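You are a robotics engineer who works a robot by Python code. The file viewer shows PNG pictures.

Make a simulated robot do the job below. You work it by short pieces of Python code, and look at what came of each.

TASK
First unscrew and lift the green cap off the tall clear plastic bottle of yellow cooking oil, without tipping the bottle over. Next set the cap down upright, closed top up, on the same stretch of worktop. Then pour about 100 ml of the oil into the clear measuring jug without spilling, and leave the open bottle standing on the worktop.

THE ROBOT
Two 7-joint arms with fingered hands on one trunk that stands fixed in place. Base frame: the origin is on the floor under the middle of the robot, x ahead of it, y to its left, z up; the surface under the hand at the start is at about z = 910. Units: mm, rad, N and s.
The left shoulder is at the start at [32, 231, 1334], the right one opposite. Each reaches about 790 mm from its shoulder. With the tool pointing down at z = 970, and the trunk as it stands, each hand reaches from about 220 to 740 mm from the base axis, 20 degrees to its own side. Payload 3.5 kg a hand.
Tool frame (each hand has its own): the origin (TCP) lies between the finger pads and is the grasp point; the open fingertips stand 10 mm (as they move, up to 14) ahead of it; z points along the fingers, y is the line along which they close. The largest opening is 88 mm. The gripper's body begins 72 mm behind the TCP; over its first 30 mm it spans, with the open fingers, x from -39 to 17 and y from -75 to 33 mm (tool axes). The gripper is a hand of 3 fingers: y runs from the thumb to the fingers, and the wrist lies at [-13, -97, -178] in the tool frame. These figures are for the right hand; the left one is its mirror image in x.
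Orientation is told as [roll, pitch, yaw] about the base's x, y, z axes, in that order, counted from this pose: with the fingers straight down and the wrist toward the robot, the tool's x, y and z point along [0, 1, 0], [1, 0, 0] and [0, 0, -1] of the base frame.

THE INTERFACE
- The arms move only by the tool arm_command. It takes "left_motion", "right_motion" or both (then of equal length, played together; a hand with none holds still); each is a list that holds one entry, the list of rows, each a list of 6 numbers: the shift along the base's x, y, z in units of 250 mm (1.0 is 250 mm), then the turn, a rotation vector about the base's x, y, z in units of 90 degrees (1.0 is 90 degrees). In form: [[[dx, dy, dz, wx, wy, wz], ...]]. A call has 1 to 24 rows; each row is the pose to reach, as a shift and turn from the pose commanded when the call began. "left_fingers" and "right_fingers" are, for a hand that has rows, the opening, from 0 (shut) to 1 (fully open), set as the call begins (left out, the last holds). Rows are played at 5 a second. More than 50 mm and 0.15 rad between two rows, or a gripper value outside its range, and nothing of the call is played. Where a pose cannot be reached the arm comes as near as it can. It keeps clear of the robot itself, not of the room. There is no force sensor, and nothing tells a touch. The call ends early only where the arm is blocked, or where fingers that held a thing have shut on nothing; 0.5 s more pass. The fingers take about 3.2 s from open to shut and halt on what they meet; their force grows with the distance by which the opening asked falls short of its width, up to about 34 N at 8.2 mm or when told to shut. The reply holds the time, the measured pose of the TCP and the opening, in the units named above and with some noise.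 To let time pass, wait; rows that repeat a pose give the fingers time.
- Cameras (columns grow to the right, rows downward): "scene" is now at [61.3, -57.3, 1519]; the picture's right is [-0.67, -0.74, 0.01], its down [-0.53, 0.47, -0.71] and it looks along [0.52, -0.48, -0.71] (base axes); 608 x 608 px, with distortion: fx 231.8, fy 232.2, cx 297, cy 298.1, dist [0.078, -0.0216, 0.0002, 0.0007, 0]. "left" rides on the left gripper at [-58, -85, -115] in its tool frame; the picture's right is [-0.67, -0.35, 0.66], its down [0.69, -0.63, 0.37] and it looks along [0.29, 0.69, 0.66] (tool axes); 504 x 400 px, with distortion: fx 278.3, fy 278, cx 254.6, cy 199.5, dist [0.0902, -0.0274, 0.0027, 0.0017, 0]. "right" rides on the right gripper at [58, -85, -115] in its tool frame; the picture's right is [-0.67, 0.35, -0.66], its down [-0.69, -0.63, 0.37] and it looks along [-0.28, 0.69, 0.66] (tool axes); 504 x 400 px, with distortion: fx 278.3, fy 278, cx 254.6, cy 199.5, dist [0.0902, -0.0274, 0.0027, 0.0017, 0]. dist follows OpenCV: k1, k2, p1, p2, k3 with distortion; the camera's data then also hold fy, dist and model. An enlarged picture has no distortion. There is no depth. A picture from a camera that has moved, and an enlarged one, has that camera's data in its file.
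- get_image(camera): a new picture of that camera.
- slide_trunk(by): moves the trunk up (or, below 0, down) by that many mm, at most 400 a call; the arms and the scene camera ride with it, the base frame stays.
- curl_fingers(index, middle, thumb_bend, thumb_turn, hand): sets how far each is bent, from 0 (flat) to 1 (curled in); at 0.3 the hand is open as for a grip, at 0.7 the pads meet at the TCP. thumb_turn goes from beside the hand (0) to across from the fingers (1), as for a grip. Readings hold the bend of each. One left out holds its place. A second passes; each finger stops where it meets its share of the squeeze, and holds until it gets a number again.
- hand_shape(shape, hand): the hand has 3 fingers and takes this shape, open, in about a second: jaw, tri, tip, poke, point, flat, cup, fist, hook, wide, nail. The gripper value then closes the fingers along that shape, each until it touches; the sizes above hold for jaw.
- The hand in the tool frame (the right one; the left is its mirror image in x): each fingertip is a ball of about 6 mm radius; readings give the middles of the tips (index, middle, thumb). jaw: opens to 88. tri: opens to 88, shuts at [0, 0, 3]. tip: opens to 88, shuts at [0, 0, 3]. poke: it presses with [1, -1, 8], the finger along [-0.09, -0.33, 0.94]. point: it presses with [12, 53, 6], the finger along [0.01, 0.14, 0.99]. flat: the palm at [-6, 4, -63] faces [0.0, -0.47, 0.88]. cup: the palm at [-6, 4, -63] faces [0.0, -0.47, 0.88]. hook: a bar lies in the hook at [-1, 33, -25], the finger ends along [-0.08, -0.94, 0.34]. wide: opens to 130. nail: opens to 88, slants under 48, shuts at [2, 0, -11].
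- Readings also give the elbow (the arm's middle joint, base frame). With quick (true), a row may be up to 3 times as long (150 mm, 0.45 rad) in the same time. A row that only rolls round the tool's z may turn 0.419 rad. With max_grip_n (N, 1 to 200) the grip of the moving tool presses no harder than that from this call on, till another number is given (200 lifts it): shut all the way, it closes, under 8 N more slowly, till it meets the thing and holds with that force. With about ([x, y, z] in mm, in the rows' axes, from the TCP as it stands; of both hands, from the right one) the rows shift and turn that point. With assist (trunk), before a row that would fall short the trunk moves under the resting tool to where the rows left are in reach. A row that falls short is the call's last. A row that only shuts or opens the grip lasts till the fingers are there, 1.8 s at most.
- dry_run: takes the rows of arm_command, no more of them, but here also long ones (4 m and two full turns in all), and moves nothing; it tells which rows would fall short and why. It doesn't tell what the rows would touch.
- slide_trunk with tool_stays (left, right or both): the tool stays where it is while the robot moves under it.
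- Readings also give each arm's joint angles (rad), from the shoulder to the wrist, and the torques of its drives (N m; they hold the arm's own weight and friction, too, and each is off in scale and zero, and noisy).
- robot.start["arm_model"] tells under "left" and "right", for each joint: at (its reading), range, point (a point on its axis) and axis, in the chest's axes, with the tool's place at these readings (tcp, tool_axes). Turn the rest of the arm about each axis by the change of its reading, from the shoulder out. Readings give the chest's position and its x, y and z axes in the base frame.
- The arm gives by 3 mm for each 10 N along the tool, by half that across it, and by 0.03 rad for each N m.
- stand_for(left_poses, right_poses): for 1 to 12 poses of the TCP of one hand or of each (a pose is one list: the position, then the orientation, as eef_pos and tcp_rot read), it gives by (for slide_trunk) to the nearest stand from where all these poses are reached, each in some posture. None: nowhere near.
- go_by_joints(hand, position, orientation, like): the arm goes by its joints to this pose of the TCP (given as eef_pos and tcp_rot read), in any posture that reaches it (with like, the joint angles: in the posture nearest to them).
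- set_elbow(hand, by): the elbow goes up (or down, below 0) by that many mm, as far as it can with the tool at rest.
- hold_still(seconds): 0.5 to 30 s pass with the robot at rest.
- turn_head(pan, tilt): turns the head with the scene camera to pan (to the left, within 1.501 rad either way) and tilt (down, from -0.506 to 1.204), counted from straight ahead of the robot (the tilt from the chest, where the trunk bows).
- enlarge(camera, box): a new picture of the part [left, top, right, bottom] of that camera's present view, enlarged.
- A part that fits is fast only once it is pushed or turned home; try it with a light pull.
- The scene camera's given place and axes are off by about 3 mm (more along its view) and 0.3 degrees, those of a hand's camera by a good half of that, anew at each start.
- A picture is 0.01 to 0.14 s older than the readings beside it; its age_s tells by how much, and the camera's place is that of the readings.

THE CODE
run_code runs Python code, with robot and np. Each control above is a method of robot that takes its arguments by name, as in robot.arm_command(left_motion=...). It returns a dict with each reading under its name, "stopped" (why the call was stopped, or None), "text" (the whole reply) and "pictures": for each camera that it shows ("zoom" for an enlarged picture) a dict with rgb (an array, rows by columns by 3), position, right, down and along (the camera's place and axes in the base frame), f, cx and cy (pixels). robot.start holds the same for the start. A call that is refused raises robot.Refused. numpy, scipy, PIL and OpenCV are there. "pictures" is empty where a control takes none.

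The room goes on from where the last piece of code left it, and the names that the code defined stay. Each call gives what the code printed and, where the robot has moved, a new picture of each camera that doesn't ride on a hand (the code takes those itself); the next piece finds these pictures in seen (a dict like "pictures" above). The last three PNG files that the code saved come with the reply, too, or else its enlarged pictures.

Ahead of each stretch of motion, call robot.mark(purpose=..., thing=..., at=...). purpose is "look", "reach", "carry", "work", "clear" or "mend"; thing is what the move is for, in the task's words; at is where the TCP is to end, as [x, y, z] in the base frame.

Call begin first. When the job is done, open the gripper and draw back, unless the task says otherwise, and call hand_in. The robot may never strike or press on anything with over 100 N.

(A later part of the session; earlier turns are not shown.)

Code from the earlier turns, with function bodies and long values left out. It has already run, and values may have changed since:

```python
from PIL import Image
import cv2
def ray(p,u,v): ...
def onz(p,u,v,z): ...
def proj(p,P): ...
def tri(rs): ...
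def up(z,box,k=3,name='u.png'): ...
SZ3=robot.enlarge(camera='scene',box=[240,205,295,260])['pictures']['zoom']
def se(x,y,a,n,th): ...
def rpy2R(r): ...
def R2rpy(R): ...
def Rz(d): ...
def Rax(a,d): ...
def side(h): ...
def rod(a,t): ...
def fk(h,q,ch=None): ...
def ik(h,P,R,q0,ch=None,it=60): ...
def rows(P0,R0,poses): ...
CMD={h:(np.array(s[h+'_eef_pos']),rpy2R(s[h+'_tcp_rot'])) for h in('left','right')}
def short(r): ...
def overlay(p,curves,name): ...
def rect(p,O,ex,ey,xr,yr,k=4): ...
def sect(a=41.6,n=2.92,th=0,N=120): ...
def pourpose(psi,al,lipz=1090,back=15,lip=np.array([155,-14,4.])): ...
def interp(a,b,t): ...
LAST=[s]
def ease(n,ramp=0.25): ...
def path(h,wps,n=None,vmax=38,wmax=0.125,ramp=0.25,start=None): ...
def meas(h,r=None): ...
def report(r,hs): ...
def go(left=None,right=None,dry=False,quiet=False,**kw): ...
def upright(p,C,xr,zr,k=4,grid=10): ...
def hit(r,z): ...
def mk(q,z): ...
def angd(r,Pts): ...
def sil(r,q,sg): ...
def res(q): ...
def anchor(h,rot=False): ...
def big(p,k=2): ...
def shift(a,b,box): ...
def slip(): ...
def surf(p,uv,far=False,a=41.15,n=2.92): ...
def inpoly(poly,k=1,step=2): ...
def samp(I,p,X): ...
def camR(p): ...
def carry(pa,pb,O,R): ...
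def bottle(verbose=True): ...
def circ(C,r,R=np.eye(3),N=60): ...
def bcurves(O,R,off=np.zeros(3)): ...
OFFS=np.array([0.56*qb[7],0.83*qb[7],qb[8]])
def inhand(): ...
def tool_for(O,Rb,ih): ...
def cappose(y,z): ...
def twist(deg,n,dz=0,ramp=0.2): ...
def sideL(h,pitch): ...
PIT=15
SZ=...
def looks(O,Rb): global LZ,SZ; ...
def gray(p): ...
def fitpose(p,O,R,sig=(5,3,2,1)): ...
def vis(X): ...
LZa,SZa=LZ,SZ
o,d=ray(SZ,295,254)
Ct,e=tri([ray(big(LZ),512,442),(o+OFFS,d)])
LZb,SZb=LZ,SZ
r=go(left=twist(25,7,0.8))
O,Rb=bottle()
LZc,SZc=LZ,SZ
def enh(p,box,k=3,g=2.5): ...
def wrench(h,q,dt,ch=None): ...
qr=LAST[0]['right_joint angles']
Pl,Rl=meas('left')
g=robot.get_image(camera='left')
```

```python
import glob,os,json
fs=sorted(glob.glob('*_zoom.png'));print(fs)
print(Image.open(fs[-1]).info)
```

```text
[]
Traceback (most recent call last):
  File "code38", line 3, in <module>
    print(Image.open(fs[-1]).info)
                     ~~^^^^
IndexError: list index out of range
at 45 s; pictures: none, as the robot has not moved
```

```python
def capfit(p,Ct,Rb):
    a=p['rgb'].astype(float);gm=((a[...,1]>1.35*a[...,0])&(a[...,1]>1.5*a[...,2])&(a[...,1]>20)).astype(float)
    return gm
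def unwrap(p,Ct,Rb,a0,a1,r=17.8,k=8,h=(-2,28)):
    A=np.radians(np.arange(a0,a1,1/6));H=np.arange(h[0],h[1],1/k);AA,HH=np.meshgrid(A,H)
    X=np.c_[r*np.cos(AA).ravel(),r*np.sin(AA).ravel(),-HH.ravel()]@Rb.T+Ct
    uv=proj(p,X).astype(np.float32).reshape(AA.shape+(2,));return cv2.remap(p['rgb'],uv[...,0],uv[...,1],cv2.INTER_CUBIC)
def edges(p,rowsv,u0,u1):
    a=p['rgb'].astype(float);out=[]
    for v in rowsv:
        g=(a[v,u0:u1,1]>1.25*a[v,u0:u1,0]);i=np.nonzero(g)[0];out.append((v,u0+i[0],u0+i[-1]))
    return out
print(edges(SZ3,(180,190,200,210),200,380));print(edges(SZa,(250,260,270,280,290),220,380));print(edges(SZb,(245,255,265,275,285),220,380))
out=[]
for p_,uv,z,yaw in((SZ3,(285.3,166),1183,8.23),(SZa,(295,254),1181.5,48.2),(SZb,(294,248),1182,49.1)):
    Ct_=onz(p_,*uv,z);d=p_['position']-Ct_;print(np.degrees(np.arctan2(d[1],d[0]))-yaw)
    u=unwrap(p_,Ct_,Rz(yaw),20,210);out.append(np.clip(u[...,1].astype(float)*3.5,0,255).astype(np.uint8))
Image.fromarray(np.vstack(out)).save('a.png')
```

```text
[(180, np.int64(220), np.int64(348)), (190, np.int64(221), np.int64(349)), (200, np.int64(222), np.int64(349)), (210, np.int64(223), np.int64(351))]
[(250, np.int64(240), np.int64(349)), (260, np.int64(239), np.int64(349)), (270, np.int64(244), np.int64(347)), (280, np.int64(252), np.int64(347)), (290, np.int64(275), np.int64(350))]
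[(245, np.int64(239), np.int64(348)), (255, np.int64(238), np.int64(348)), (265, np.int64(241), np.int64(346)), (275, np.int64(247), np.int64(346)), (285, np.int64(269), np.int64(349))]
137.41782731268512
93.20824509224194
92.32410779452928
at 45 s; pictures: a.png
```

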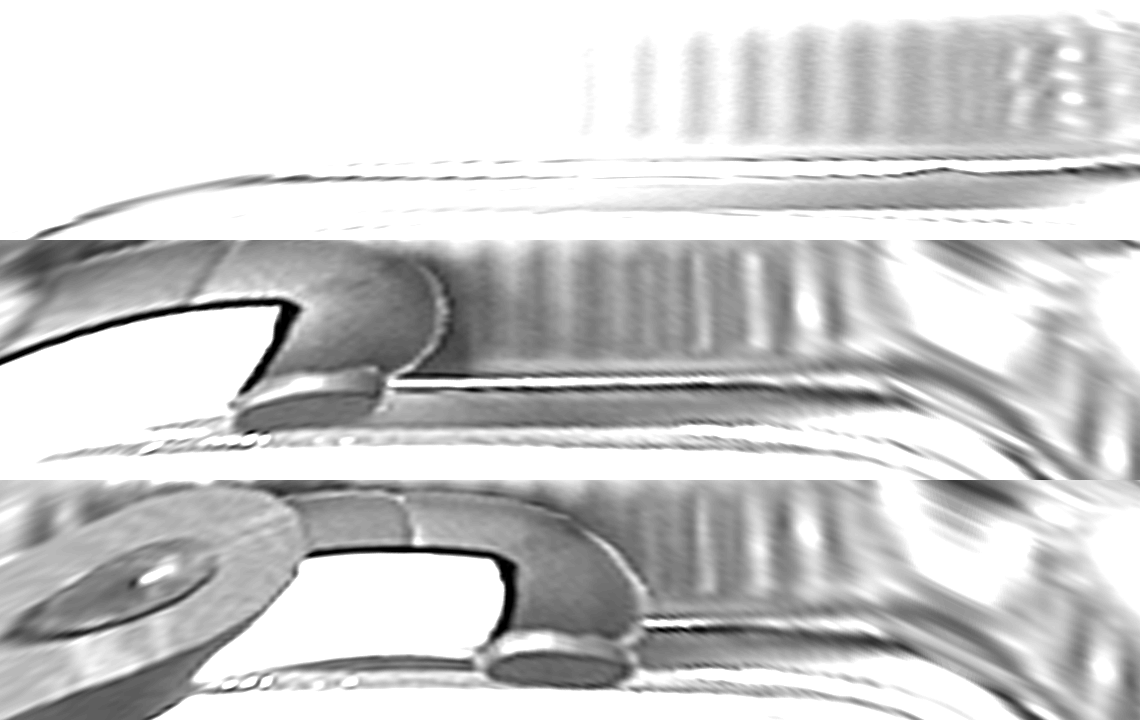

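```python
Pc,Rc=CMD['left']
robot.mark(purpose='mend',thing='green cap',at=[float(x) for x in Pc+[-16,-9,-2]])
r=go(left=path('left',[(Pc+[-16,-9,-2],Rc)],n=5))
O,Rb=bottle();looks(O,Rb);report(r,['right']);LZd,SZd=LZ,SZ
Pl,Rl=meas('left');print(Rl.T@(O+151*Rb[:,2]-Pl))
```

```text
t 47.0 stopped None
left [ 269.7 -259.2 1181.8] err [-2.542 -2.173  3.2  ] [-0.836 -0.576 -0.078] w 12.0 bend [0.74, 0.64, 0.73, 1.0] 
  tips [[-5.6, 1.1, -1.4], [9.3, 14.0, 1.4], [3.3, 1.7, -2.2]] elbow [333.8, 194.9, 1350.9] 
  q [1.721, 0.29, -1.751, 1.777, 2.105, 0.414, 0.757] tau [7.78, 4.84, -2.05, -1.39, 0.48, -1.41, -0.02]
["left joints allow a turn about the tool's z of: [2.094, -2.094]"]
bottle [ 290.299 -247.418 1027.374] axis [0.012 0.005 1.   ] in hand [-0.355 -3.43  -1.534] rot in hand [ 0.055  0.199 -0.816] res 0.2
t 47.0 stopped None
right [ 293.9 -248.5 1027.7] err [-2.883  0.85   0.7  ] [-0.151  0.509 -0.115] w 75.6 bend [0.31, 0.39, 0.38, 0.98] 
  tips [[4.5, 47.5, 3.0], [-8.4, 40.5, 4.4], [-0.1, -47.0, 2.0]] elbow [-168.9, -362.0, 1092.9] 
  q [-0.693, 0.483, -0.136, 2.199, 0.106, 0.176, 1.717] tau [-1.32, 2.53, 1.36, 6.26, -0.43, 0.66, -0.51]
["left joints allow a turn about the tool's z of: [2.094, -2.094]"]
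[  9.528   9.461 -22.109]
at 47 s; pictures: scene, l.png, s.png
```

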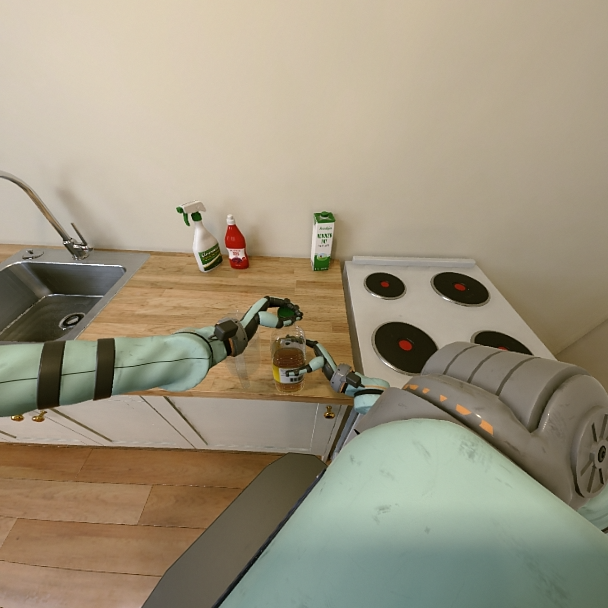

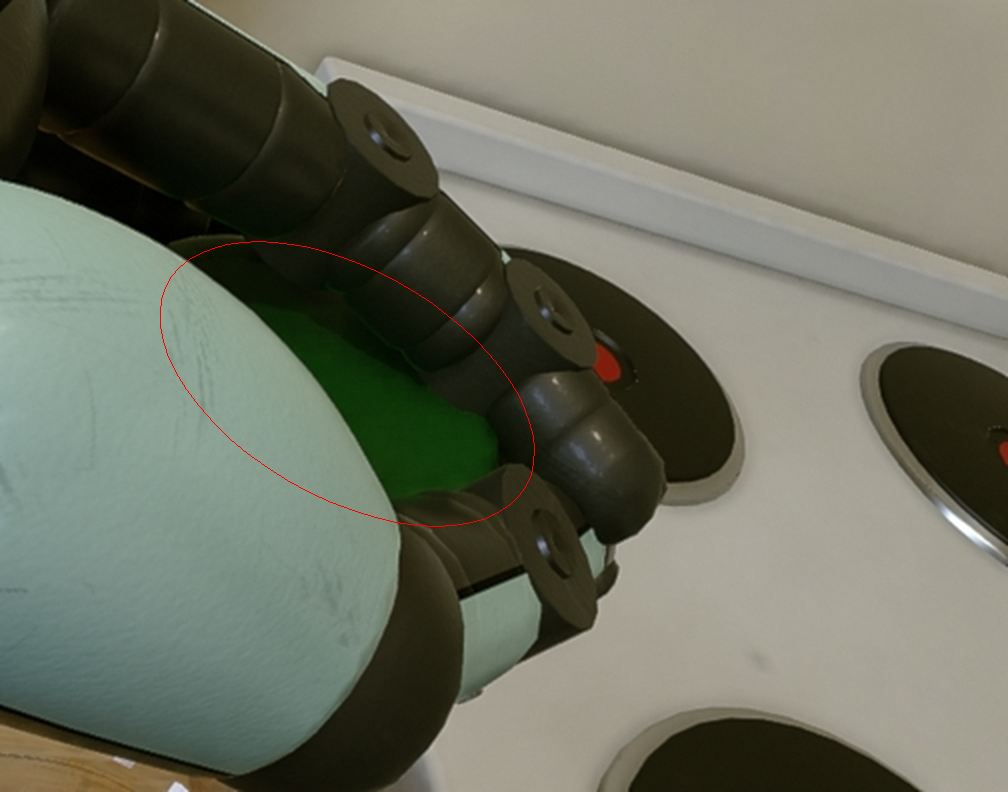

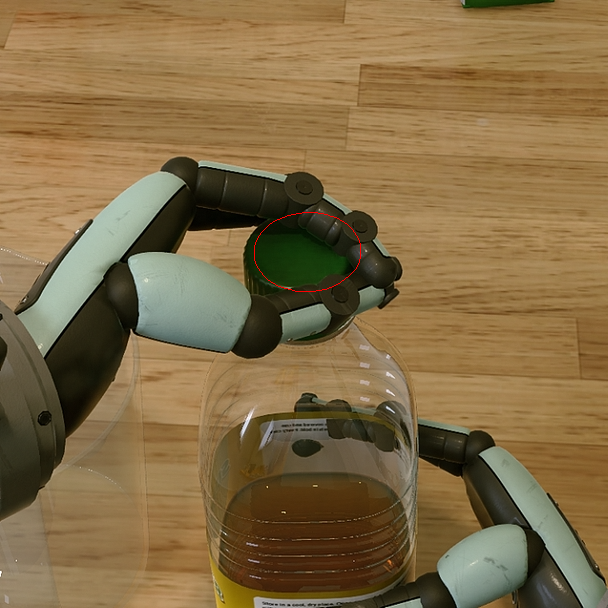

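```python
r=go(left=[CMD['left']],left_fingers=0.62,quiet=True)
O,Rb=bottle()
anchor('left')
HB=-129
Rl=sideL(HB,PIT);CAP3=np.r_[(O+151*Rb[:,2])[:2]+[1.5,0],1177];Pl=CAP3-Rl@np.array([1.5,0,1]);print(CAP3)
r=go(left=path('left',[(Pl,Rl)],n=5))
O,Rb=bottle();report(r,['right'])
def looks(O,Rb):
    global LZ,SZ
    LZ=robot.enlarge(camera='left',box=[195,175,335,285])['pictures']['zoom'];overlay(big(LZ),bcurves(O,Rb)[2:],'l.png')
    SZ=robot.enlarge(camera='scene',box=[252,282,322,352])['pictures']['zoom'];overlay(SZ,bcurves(O,Rb,OFFS)[2:],'s.png')
looks(O,Rb);LZe,SZe=LZ,SZ
```

```text
bottle [ 292.634 -245.753 1028.547] axis [-0.004  0.019  1.   ] in hand [ 0.353 -4.658  0.408] rot in hand [-0.825  0.374 -0.496] res 0.17
[ 293.495 -242.936 1177.   ]
t 50.3 stopped None
left [ 294.8 -242.7 1177.3] err [ 0.942 -0.213 -1.408] [-0.306 -0.194 -0.248] w 53.8 bend [0.45, 0.45, 0.45, 0.99] 
  tips [[-5.5, 33.6, 2.7], [9.1, 32.9, 2.7], [0.3, -34.2, 1.8]] elbow [339.4, 219.5, 1324.5] 
  q [1.616, 0.358, -1.676, 1.752, 1.991, 0.265, 0.857] tau [11.21, 4.74, 4.36, 0.14, 0.0, 0.29, 0.23]
["left joints allow a turn about the tool's z of: [0.175, -2.094]"]
bottle [ 293.326 -246.826 1028.297] axis [-0.001  0.007  1.   ] in hand [ 0.409 -3.791  0.004] rot in hand [-0.143 -0.086 -1.038] res 0.36
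t 50.3 stopped None
right [ 296.2 -249.3 1027.9] err [-0.583  0.05   0.9  ] [-0.364  0.086  0.113] w 73.6 bend [0.36, 0.38, 0.39, 0.98] 
  tips [[5.6, 43.0, 3.7], [-8.5, 42.0, 4.1], [0.6, -46.8, 2.7]] elbow [-168.0, -360.1, 1092.0] 
  q [-0.691, 0.483, -0.138, 2.196, 0.099, 0.187, 1.712] tau [-1.91, 2.48, 2.23, 5.94, -0.1, 0.5, -0.25]
["left joints allow a turn about the tool's z of: [0.175, -2.094]"]
at 50 s; pictures: scene, l.png, s.png
```

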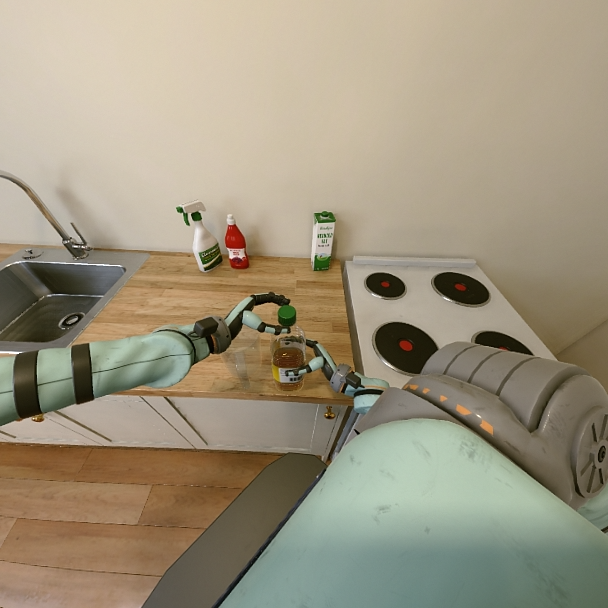

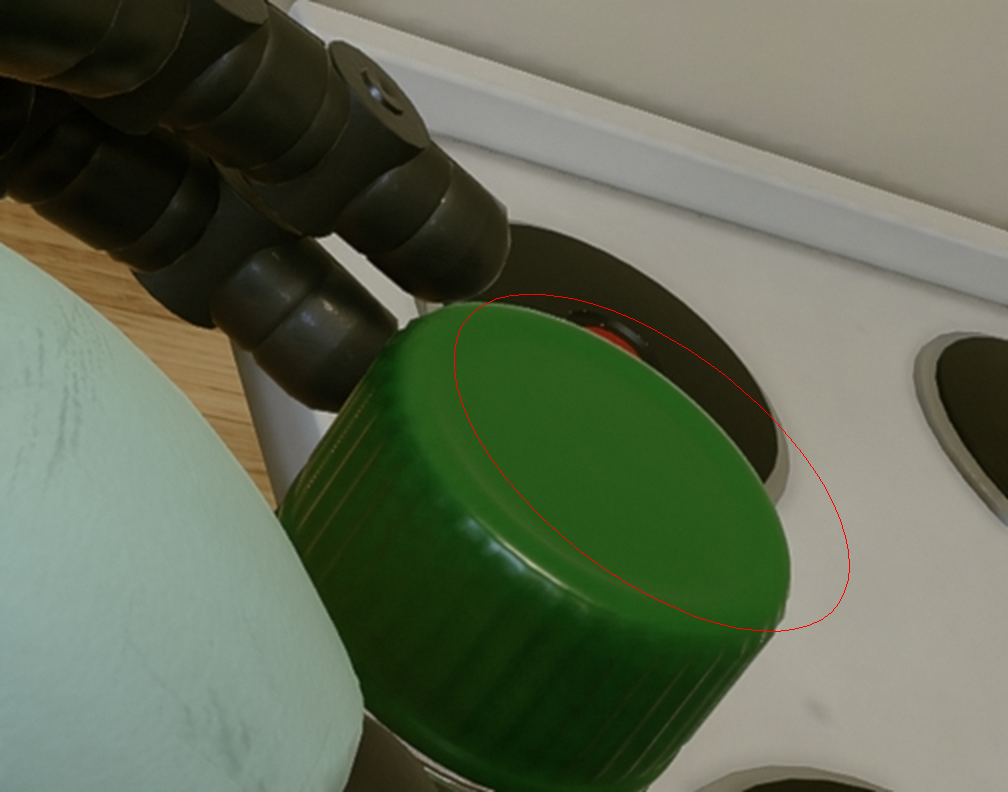

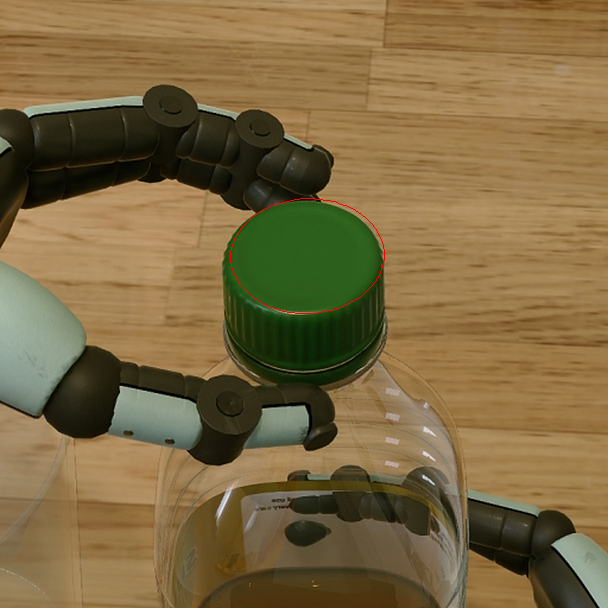

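```python
o,d=ray(SZ,303,258);Ct,e=tri([ray(big(LZ),598,468),(o+OFFS,d)]);print(Ct,e,O+160*Rb[:,2])
Pl,Rl=meas('left');print('cap mid in tool',Rl.T@(Ct-[0,0,9]-Pl))
tips=np.array(LAST[0]['left_fingertips'])@Rl.T+Pl;print(tips);print(proj(SZ,tips-OFFS),proj(big(LZ),tips))
o,d=ray(SZ,308,170);print('index tip seen',tri([ray(big(LZ),450,240),(o+OFFS,d)]))
yaw=np.degrees(np.arctan2(Rb[1,0],Rb[0,0]));print(yaw)
out=[]
for p_,uv,z,yw,g in((SZ3,(285.3,166),1183,8.23,2.2),(SZa,(295,254),1181.5,48.2,3.5),(SZb,(294,248),1182,49.1,3.5),(SZe,(303,258),1182,yaw,3.5)):
    Ct_=onz(p_,*uv,z)
    u=unwrap(p_,Ct_,Rz(yw),20,210);out.append(np.clip(u[...,1].astype(float)*g,0,255).astype(np.uint8))
Image.fromarray(np.vstack(out)).save('a.png')
print(wrench('right',qr,[0.6,0,-0.87,0.32,-0.33,0.16,-0.26]))
```

```text
[ 295.927 -246.689 1184.775] [np.float64(0.24005661734306363), np.float64(0.2400566173431325)] [ 293.105 -245.727 1188.293]
cap mid in tool [0.883 3.387 2.694]
[[ 318.254 -267.055 1182.123]
 [ 320.15  -263.761 1168.009]
 [ 267.267 -222.353 1176.342]]
[[307.86  170.721]
 [293.378 214.018]
 [303.997 416.552]] [[455.234 237.237]
 [347.634 353.25 ]
 [760.546 977.646]]
index tip seen (array([ 318.714, -267.529, 1181.483]), [np.float64(0.1721508439111319), np.float64(0.1721508439110516)])
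48.33907036313856
(array([-0.669, -2.48 ,  1.538,  0.059,  0.597, -0.16 ]), array([-0.001, -0.004,  0.002, -0.   , -0.002, -0.   ,  0.002]))
at 50 s; pictures: a.png
```

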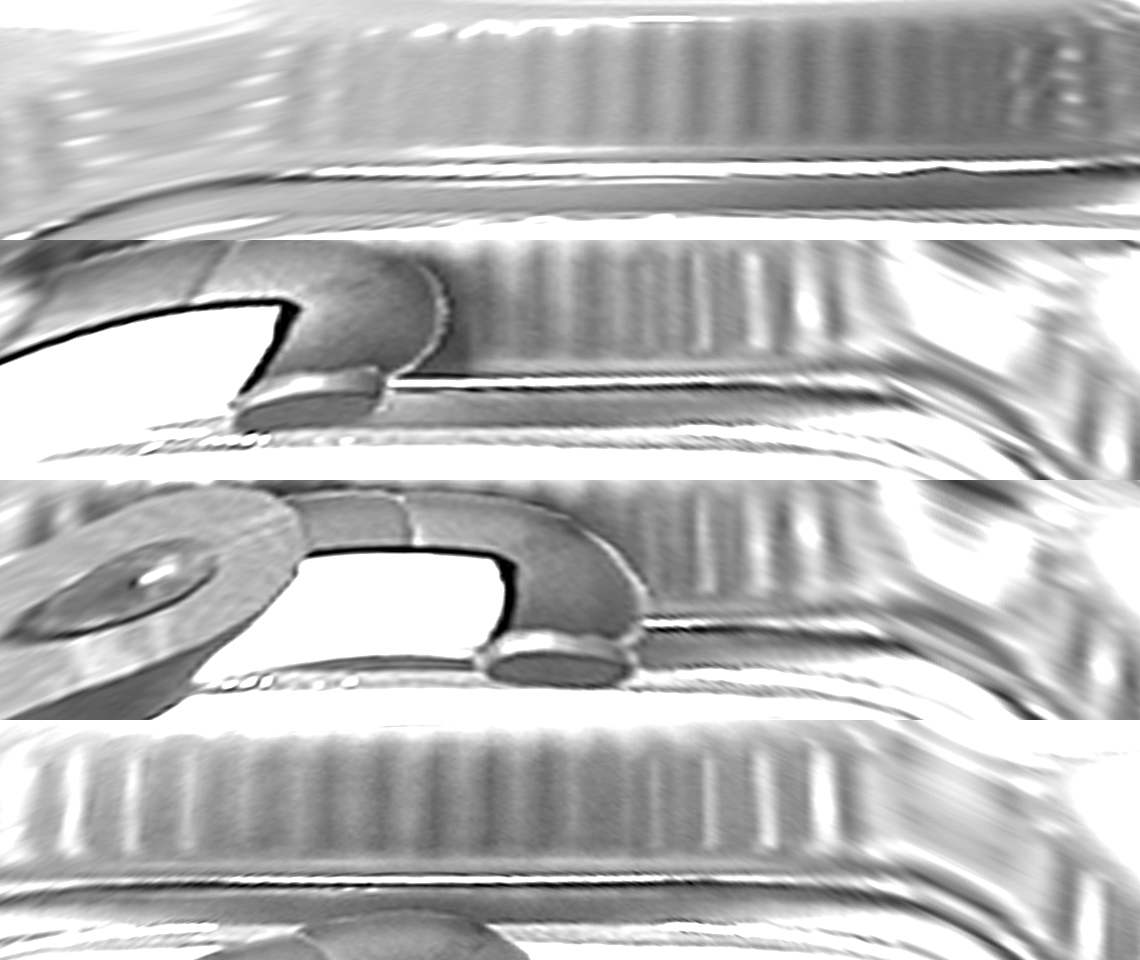

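```python
robot.mark(purpose='work',thing='green cap',at=[float(x) for x in Pl])
def captrack(ref,uv,p):
    # cap's top in a scene zoom, by matching the green mask
    def gm(p):
        a=p['rgb'].astype(np.float32);return np.clip((a[...,1]/(a[...,0]+3)-1.0)*2,0,1)
    u,v=int(uv[0]),int(uv[1]);T=gm(ref)[v-70:v+45,u-95:u+95];m=cv2.matchTemplate(gm(p),T,cv2.TM_SQDIFF);_,_,l,_=cv2.minMaxLoc(m);x,y=l
    sx=(m[y,x-1]-m[y,x+1])/(2*(m[y,x-1]-2*m[y,x]+m[y,x+1]));sy=(m[y-1,x]-m[y+1,x])/(2*(m[y-1,x]-2*m[y,x]+m[y+1,x]))
    return np.array([x+sx+95+uv[0]-u,y+sy+70+uv[1]-v])
HIST=[]
def snap():
    global O,Rb
    O,Rb=bottle();looks(O,Rb);uv=captrack(SZe,(303,258),SZ);yw=np.degrees(np.arctan2(Rb[1,0],Rb[0,0]))
    Ct_=onz(SZ,*uv,1180);Pl,Rl=meas('left')
    print('cap',uv,Ct_+OFFS,'in left tool',Rl.T@(Ct_+OFFS-[0,0,9]-Pl),'bottle yaw',round(yw,2),'right tau',LAST[0]['right_joint torques'])
    HIST.append((SZ,LZ,np.clip(unwrap(SZ,onz(SZ,*uv,1182),Rz(yw),20,170)[...,1]*3.5,0,255).astype(np.uint8)));return Ct_+OFFS
snap()
r=go(left=[CMD['left']],left_fingers=0);Ct=snap()
anchor('left');CAPC=np.r_[Ct[:2],0]
r=go(left=twist(8,4));snap()
r=go(left=twist(4.5,3));snap()
Image.fromarray(np.vstack([h[2] for h in HIST[-4:]])).save('a.png')
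```

```text
bottle [ 293.329 -246.824 1028.293] axis [-0.001  0.007  1.   ] in hand [ 0.404 -3.79   0.007] rot in hand [-0.142 -0.084 -1.037] res 0.37
cap [303.016 258.002] [ 296.129 -246.817 1184.866] in left tool [0.804 3.625 2.643] bottle yaw 48.34 right tau [-1.91, 2.48, 2.23, 5.94, -0.1, 0.5, -0.25]
t 52.2 stopped None
left [ 295.  -242.9 1177.7] err [ 1.142 -0.413 -1.008] [-0.378 -0.284 -0.133] w 28.6 bend [0.54, 0.54, 0.6, 1.0] 
  tips [[-2.3, 23.2, 3.0], [10.3, 24.2, 2.7], [-0.3, -18.0, 1.9]] elbow [335.2, 220.8, 1327.1] 
  q [1.618, 0.356, -1.677, 1.752, 1.993, 0.271, 0.853] tau [9.95, 5.08, 3.02, -0.09, 0.05, -0.2, 0.29]
["left joints allow a turn about the tool's z of: [0.175, -2.094]"]
bottle [ 293.544 -247.012 1026.776] axis [0.002 0.011 1.   ] in hand [-1.828 -2.514 -1.757] rot in hand [-0.083  0.111 -1.164] res 0.37
cap [296.099 256.919] [ 297.749 -245.615 1184.866] in left tool [1.707 3.831 0.837] bottle yaw 48.21 right tau [-2.18, 2.56, 2.29, 5.61, -0.02, 0.6, -0.17]
t 53.5 stopped None
left [ 294.5 -243.6 1179.4] err [-0.149 -0.291  1.7  ] [-0.306 -0.284 -0.398] w 27.6 bend [0.54, 0.54, 0.6, 1.0] 
  tips [[-0.6, 24.3, 2.4], [10.2, 24.5, 4.0], [0.0, -17.3, 2.7]] elbow [330.7, 193.6, 1373.3] 
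  q [1.801, 0.321, -1.847, 1.848, 2.243, 0.604, 0.637] tau [9.1, 5.8, 1.29, -1.37, 0.41, -0.12, 0.26]
["left joints allow a turn about the tool's z of: [2.793, -2.094]"]
bottle [ 293.591 -246.4   1026.271] axis [0.001 0.007 1.   ] in hand [-2.123 -3.018 -1.089] rot in hand [ 0.006 -0.021 -0.906] res 0.35
cap [298.122 256.151] [ 297.279 -246.255 1184.866] in left tool [3.23  3.731 1.705] bottle yaw 48.93 right tau [-2.68, 3.24, 1.76, 6.22, -0.07, 0.78, -0.19]
t 54.6 stopped None
left [ 294.  -243.6 1178.7] err [-0.478 -0.041  1.   ] [ 0.13   0.384 -0.715] w 26.9 bend [0.54, 0.53, 0.6, 1.0] 
  tips [[-4.5, 23.5, 3.1], [9.3, 24.2, 3.4], [2.6, -18.3, 1.9]] elbow [324.3, 186.0, 1388.2] 
  q [1.862, 0.295, -1.887, 1.892, 2.353, 0.731, 0.553] tau [10.58, 7.68, 3.61, -2.16, 0.14, 0.9, 0.27]
["left joints allow a turn about the tool's z of: [5.411, -2.094]"]
bottle [ 293.063 -247.241 1026.51 ] axis [-0.     0.004  1.   ] in hand [-1.783 -3.088 -1.982] rot in hand [ 0.191 -0.186 -0.545] res 0.34
cap [302.401 255.89 ] [ 296.899 -247.246 1184.866] in left tool [2.215 4.265 2.575] bottle yaw 49.35 right tau [-2.15, 3.24, 1.69, 6.65, -0.06, 0.76, -0.21]
at 55 s; pictures: scene, l.png, s.png, a.png
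```

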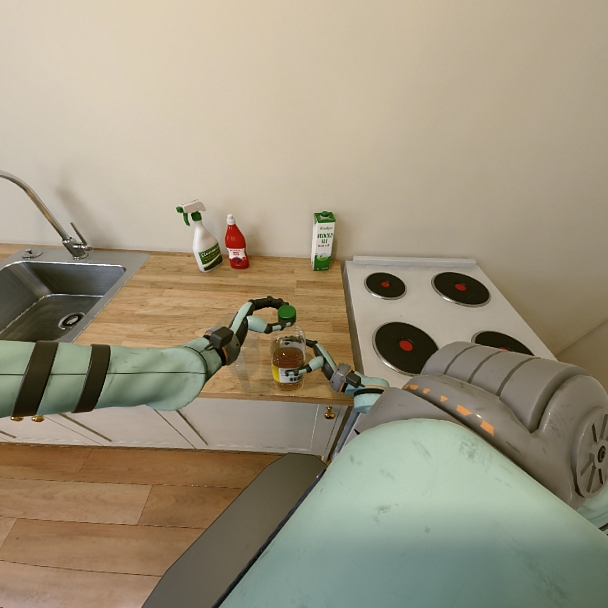

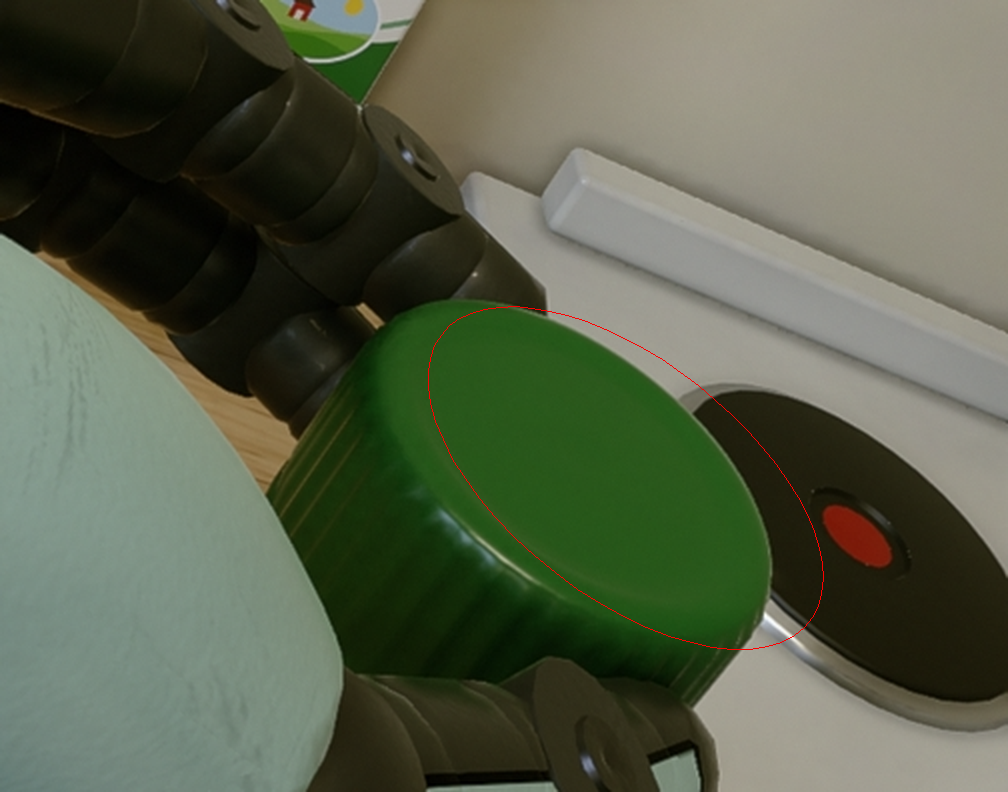

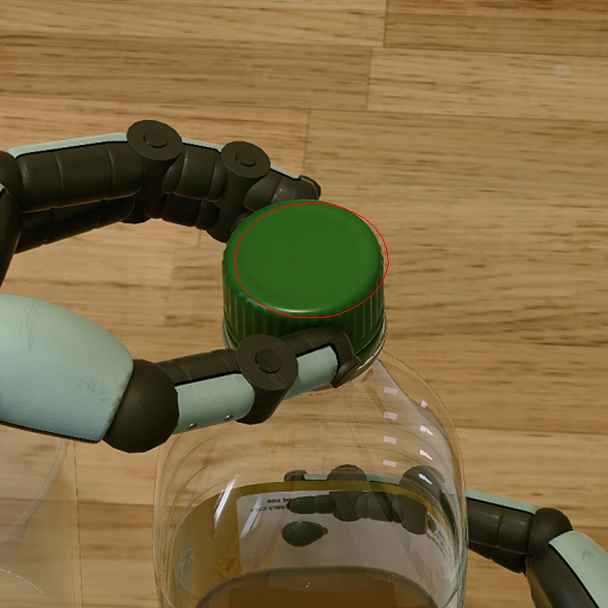

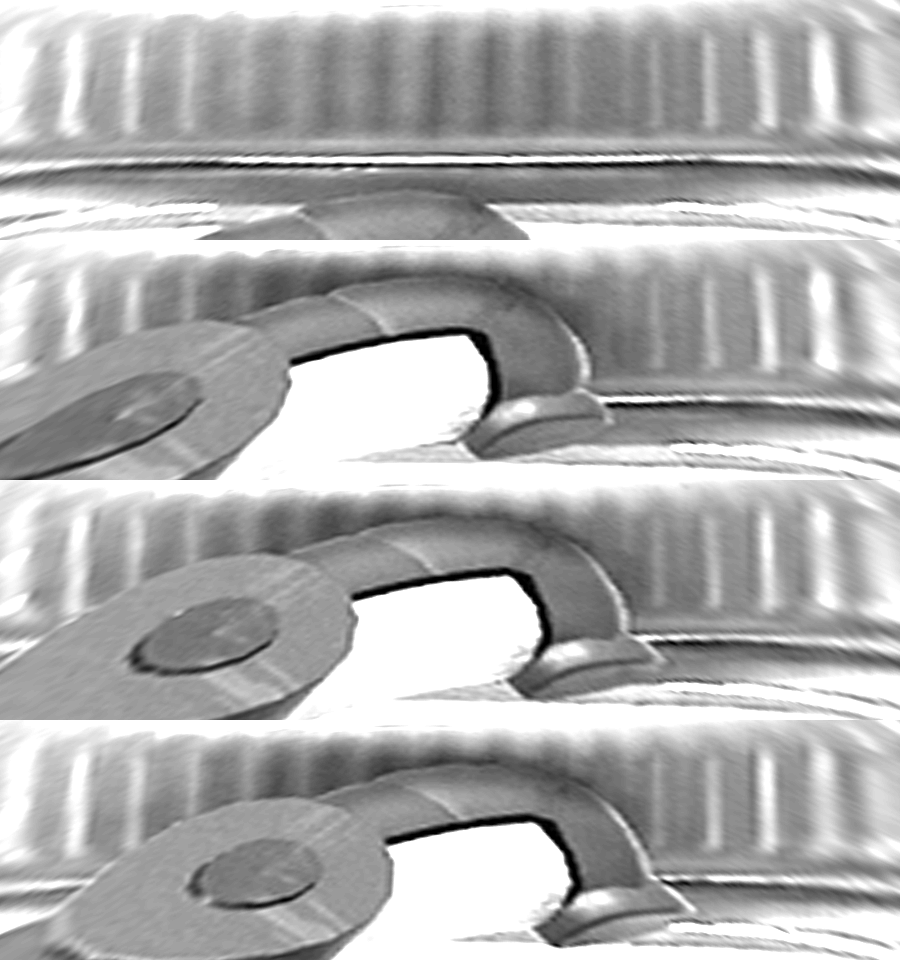

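```python
print(wrench('right',qr,[0.03,0.68,-0.6,1.04,-0.04,0.16,-0.04]))
r=robot.curl_fingers(index=1,middle=1,thumb_bend=1,hand='left');LAST[0]=r;report(r,['left','right']);snap()
a,b=HIST[-2][1]['rgb'].astype(float),HIST[-1][1]['rgb'].astype(float)
Image.fromarray(np.clip(np.dstack([a[...,1],b[...,1],b[...,1]])*2.5,0,255).astype(np.uint8)).resize((1008,792),Image.LANCZOS).save('a.png')
```

```text
(array([ 1.738, -0.389, -2.85 ,  0.166, -0.524, -0.678]), array([ 0.015,  0.11 , -0.065,  0.001,  0.057,  0.001, -0.055]))
t 55.7 stopped None
left [ 294.5 -243.4 1178.9] err [0.022 0.159 1.2  ] [ 0.154  0.307 -0.429] w 28.7 bend [0.52, 0.52, 0.66, 1.0] 
  tips [[-5.9, 23.1, 5.6], [9.6, 21.8, 7.4], [1.1, -21.1, 4.5]] elbow [324.3, 186.0, 1388.2] 
  q [1.864, 0.295, -1.888, 1.894, 2.356, 0.738, 0.55] tau [10.08, 5.14, 3.24, -0.75, -0.07, 0.15, 0.14]
right [ 296.6 -249.2 1027.4] err [-0.183  0.15   0.4  ] [-0.308 -0.114  0.628] w 73.6 bend [0.36, 0.38, 0.39, 0.98] 
  tips [[5.2, 44.1, 3.7], [-8.5, 39.6, 3.9], [0.6, -46.8, 2.7]] elbow [-166.9, -365.0, 1093.5] 
  q [-0.689, 0.494, -0.138, 2.19, 0.099, 0.197, 1.714] tau [-1.53, 2.25, 1.65, 7.18, -0.11, 0.82, -0.24]
bottle [ 291.605 -247.113 1027.217] axis [-0.009 -0.005  1.   ] in hand [-0.162 -5.166 -1.622] rot in hand [ 0.096 -0.719 -0.865] res 0.37
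cap [315.863 256.061] [ 294.761 -249.35  1184.866] in left tool [1.571 2.946 5.79 ] bottle yaw 49.03 right tau [-1.53, 2.25, 1.65, 7.18, -0.11, 0.82, -0.24]
at 56 s; pictures: scene, l.png, s.png, a.png
```

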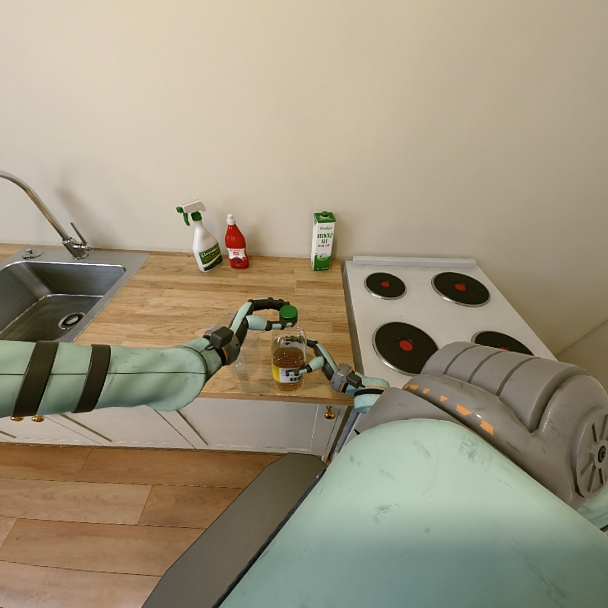

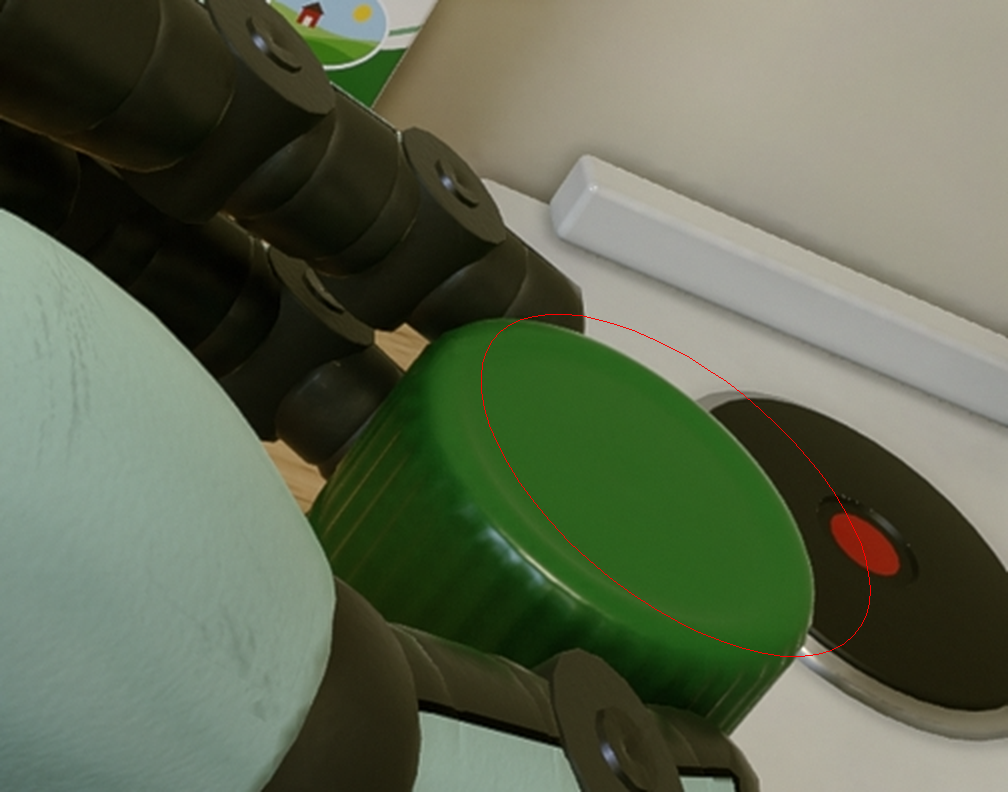

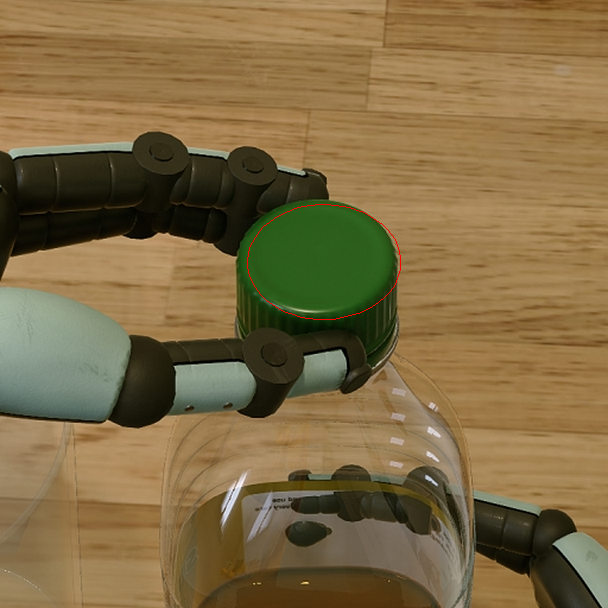

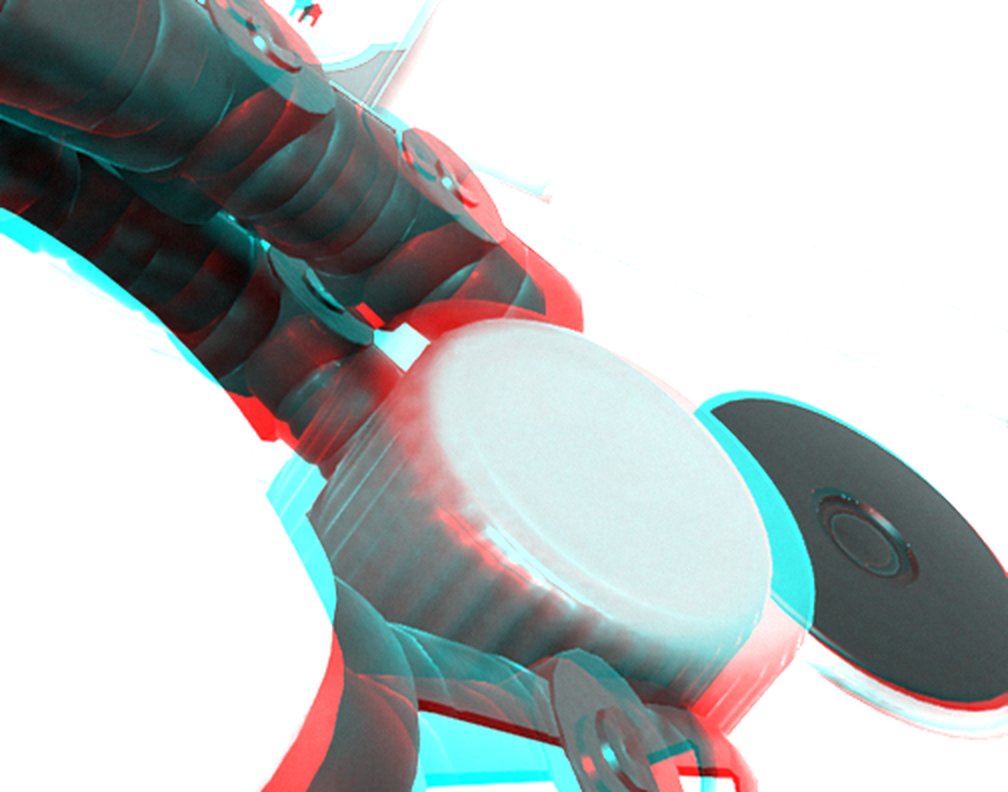

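```python
CAPC=np.array([295.3,-249,0])
r=go(left=twist(4.5,3));report(r,['right']);snap()
r=go(left=twist(4.5,3));report(r,['right']);snap()
Image.fromarray(np.vstack([h[2] for h in HIST[-4:]])).save('a.png')
```

```text
t 56.6 stopped None
left [ 292.5 -242.8 1177.9] err [-1.553  0.841  0.2  ] [-0.031  0.075 -0.918] w 28.6 bend [0.52, 0.53, 0.67, 1.0] 
  tips [[-7.1, 23.5, 5.8], [10.6, 21.0, 7.7], [1.1, -21.1, 4.5]] elbow [320.6, 173.7, 1397.8] 
  q [1.902, 0.269, -1.909, 1.934, 2.431, 0.869, 0.468] tau [8.94, 6.19, 2.59, -0.86, -0.05, 0.2, 0.12]
["left joints allow a turn about the tool's z of: [5.236, -2.094]"]
t 56.6 stopped None
right [ 296.5 -249.2 1027.3] err [-0.283  0.15   0.3  ] [-0.283  0.091  0.571] w 73.6 bend [0.36, 0.38, 0.39, 0.98] 
  tips [[5.6, 42.9, 3.6], [-7.4, 39.4, 4.1], [0.6, -46.8, 2.7]] elbow [-167.7, -363.7, 1091.2] 
  q [-0.689, 0.494, -0.14, 2.19, 0.101, 0.199, 1.716] tau [-1.05, 2.45, 1.76, 7.25, -0.19, 0.79, -0.32]
["left joints allow a turn about the tool's z of: [5.236, -2.094]"]
bottle [ 291.568 -247.818 1027.15 ] axis [-0.014 -0.005  1.   ] in hand [-0.151 -4.661 -2.124] rot in hand [-0.338 -1.021 -0.736] res 0.38
cap [319.05  257.632] [ 293.68  -249.786 1184.866] in left tool [0.421 3.809 6.297] bottle yaw 49.1 right tau [-1.05, 2.45, 1.76, 7.25, -0.19, 0.79, -0.32]
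t 57.4 stopped None
left [ 292.7 -242.4 1177.6] err [-0.937  1.355 -0.1  ] [ 0.035  0.109 -1.121] w 28.5 bend [0.52, 0.53, 0.67, 1.0] 
  tips [[-7.1, 23.5, 5.8], [10.6, 21.0, 7.7], [1.1, -21.1, 4.5]] elbow [320.6, 160.3, 1404.3] 
  q [1.93, 0.241, -1.92, 1.965, 2.498, 0.991, 0.398] tau [9.47, 5.91, 2.53, -1.22, 0.03, 0.25, 0.16]
["left joints allow a turn about the tool's z of: [5.236, -0.349]"]
t 57.4 stopped None
right [ 296.8 -249.  1027.3] err [0.017 0.35  0.3  ] [-0.109 -0.058  0.801] w 73.6 bend [0.36, 0.38, 0.39, 0.98] 
  tips [[5.6, 42.9, 3.6], [-8.6, 39.8, 4.3], [0.6, -46.8, 2.7]] elbow [-167.7, -363.7, 1091.2] 
  q [-0.688, 0.496, -0.14, 2.19, 0.103, 0.197, 1.716] tau [-1.11, 3.11, 1.76, 7.41, -0.13, 0.81, -0.29]
["left joints allow a turn about the tool's z of: [5.236, -0.349]"]
bottle [ 292.802 -246.996 1027.536] axis [-0.011 -0.002  1.   ] in hand [ 0.244 -4.351 -1.03 ] rot in hand [-0.28  -0.554 -0.789] res 0.38
cap [315.465 257.105] [ 294.552 -249.206 1184.866] in left tool [0.151 3.932 6.105] bottle yaw 49.28 right tau [-1.11, 3.11, 1.76, 7.41, -0.13, 0.81, -0.29]
at 57 s; pictures: scene, l.png, s.png, a.png
```

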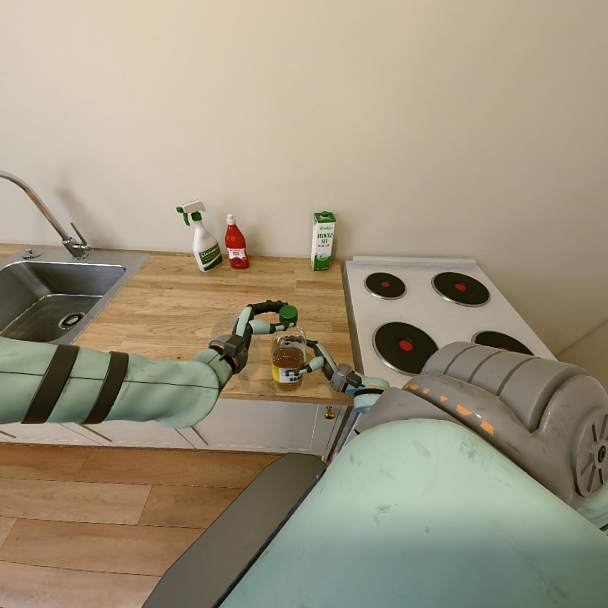

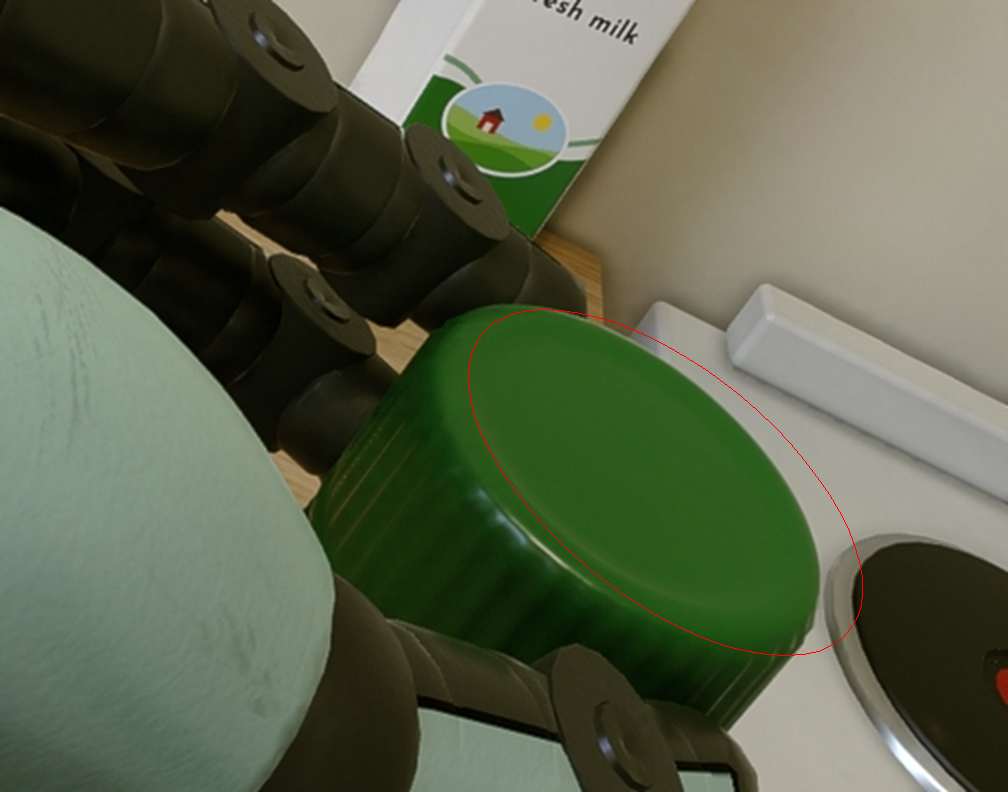

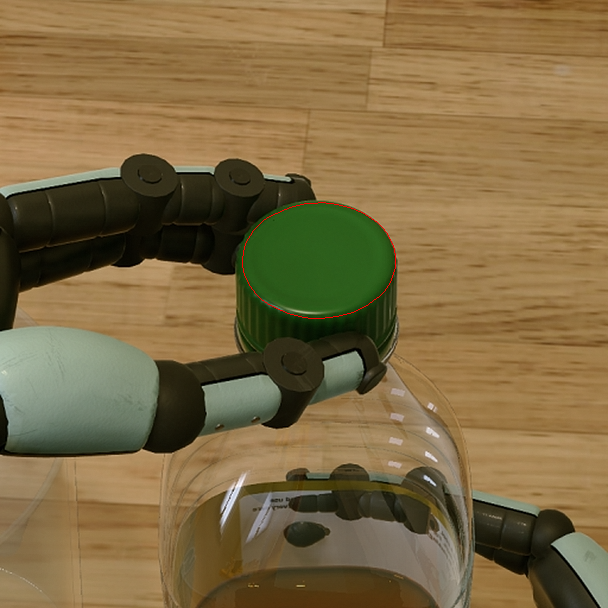

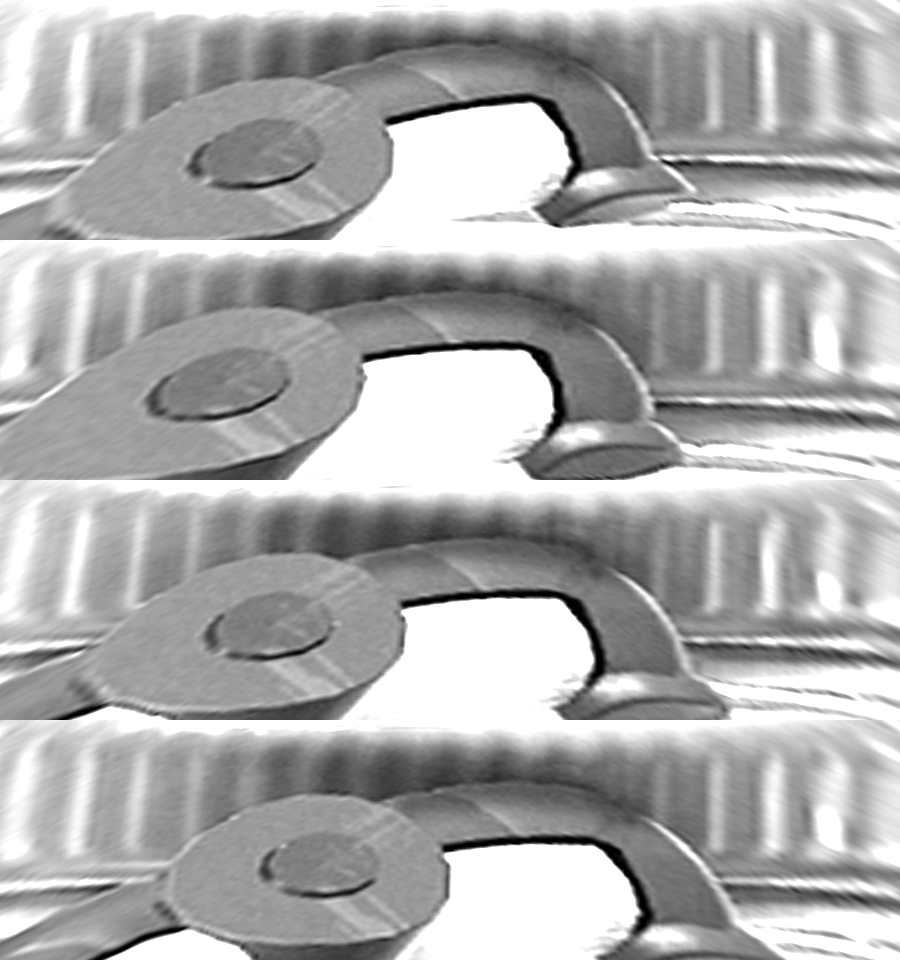

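```python
robot.mark(purpose='mend',thing='green cap',at=[278.,-265.,1172.])
r=go(left=[CMD['left']],left_fingers=0.85,quiet=True);report(r,['left','right'])
Ct=snap();anchor('left')
Rl=sideL(-124,0);Pl=np.r_[Ct[:2],1176.3]-Rl@np.array([-4.5,5,-25])
r=go(left=path('left',[(Pl,Rl)],n=6));report(r,['right'])
def looks(O,Rb):
    global LZ,SZ
    LZ=robot.enlarge(camera='left',box=[155,140,335,282])['pictures']['zoom'];overlay(big(LZ),bcurves(O,Rb)[2:],'l.png')
    SZ=robot.enlarge(camera='scene',box=[252,282,322,352])['pictures']['zoom'];overlay(SZ,bcurves(O,Rb,OFFS)[2:],'s.png')
Ct=snap()
```

```text
t 59.2 stopped None
left [ 293.  -242.2 1177.9] err [-0.637  1.555  0.2  ] [ 0.034  0.109 -0.204] w 75.3 bend [0.36, 0.36, 0.37, 0.98] 
  tips [[-5.1, 43.0, 2.8], [9.5, 43.3, 3.8], [0.0, -44.1, 1.2]] elbow [314.5, 162.2, 1403.1] 
  q [1.937, 0.236, -1.922, 1.97, 2.512, 1.018, 0.384] tau [9.51, 6.83, 3.15, -0.59, -0.3, 0.08, 0.24]
right [ 296.9 -248.4 1028.7] err [0.117 0.95  1.7  ] [-0.476 -0.044 -0.003] w 73.6 bend [0.36, 0.38, 0.39, 0.98] 
  tips [[5.5, 42.6, 3.6], [-9.0, 40.8, 4.1], [0.6, -46.8, 2.7]] elbow [-168.3, -359.3, 1087.2] 
  q [-0.689, 0.478, -0.138, 2.194, 0.096, 0.192, 1.707] tau [-2.31, 2.39, 2.27, 6.58, 0.0, 0.85, -0.11]
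["left joints allow a turn about the tool's z of: [5.236, -0.349]"]
bottle [ 292.519 -247.534 1026.89 ] axis [-0.005  0.007  1.   ] in hand [-1.799 -3.895 -2.192] rot in hand [-0.138 -0.215 -1.045] res 0.35
cap [303.468 259.296] [ 296.109 -246.744 1184.866] in left tool [1.081 4.348 3.792] bottle yaw 48.22 right tau [-2.31, 2.39, 2.27, 6.58, 0.0, 0.85, -0.11]
t 60.8 stopped None
left [ 278.  -267.1 1170.4] err [ 0.016 -2.426 -1.4  ] [ 0.022 -0.152  0.367] w 75.4 bend [0.36, 0.36, 0.36, 0.98] 
  tips [[-5.1, 43.0, 2.8], [10.0, 43.8, 4.2], [0.0, -44.1, 1.2]] elbow [332.5, 185.7, 1298.3] 
  q [1.573, 0.218, -1.78, 1.716, 1.885, 0.677, 0.862] tau [10.32, 4.83, 4.08, 0.67, -0.08, 0.31, 0.19]
["left joints allow a turn about the tool's z of: [1.745, -2.269]"]
t 60.8 stopped None
right [ 296.9 -248.5 1028.6] err [0.117 0.85  1.6  ] [-0.476 -0.044 -0.003] w 73.6 bend [0.36, 0.38, 0.39, 0.98] 
  tips [[5.5, 42.6, 3.6], [-9.0, 40.8, 4.1], [0.6, -46.8, 2.7]] elbow [-169.6, -360.4, 1091.7] 
  q [-0.689, 0.48, -0.138, 2.192, 0.096, 0.192, 1.707] tau [-1.81, 2.47, 2.04, 6.36, 0.0, 0.8, -0.12]
["left joints allow a turn about the tool's z of: [1.745, -2.269]"]
bottle [ 292.491 -247.663 1026.942] axis [-0.004  0.007  1.   ] in hand [-1.647 -3.897 -2.234] rot in hand [-0.062 -0.191 -1.045] res 0.36
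cap [303.713 259.696] [ 296.359 -246.933 1184.866] in left tool [ -5.409   4.127 -26.969] bottle yaw 48.22 right tau [-1.81, 2.47, 2.04, 6.36, 0.0, 0.8, -0.12]
at 61 s; pictures: scene, l.png, s.png
```

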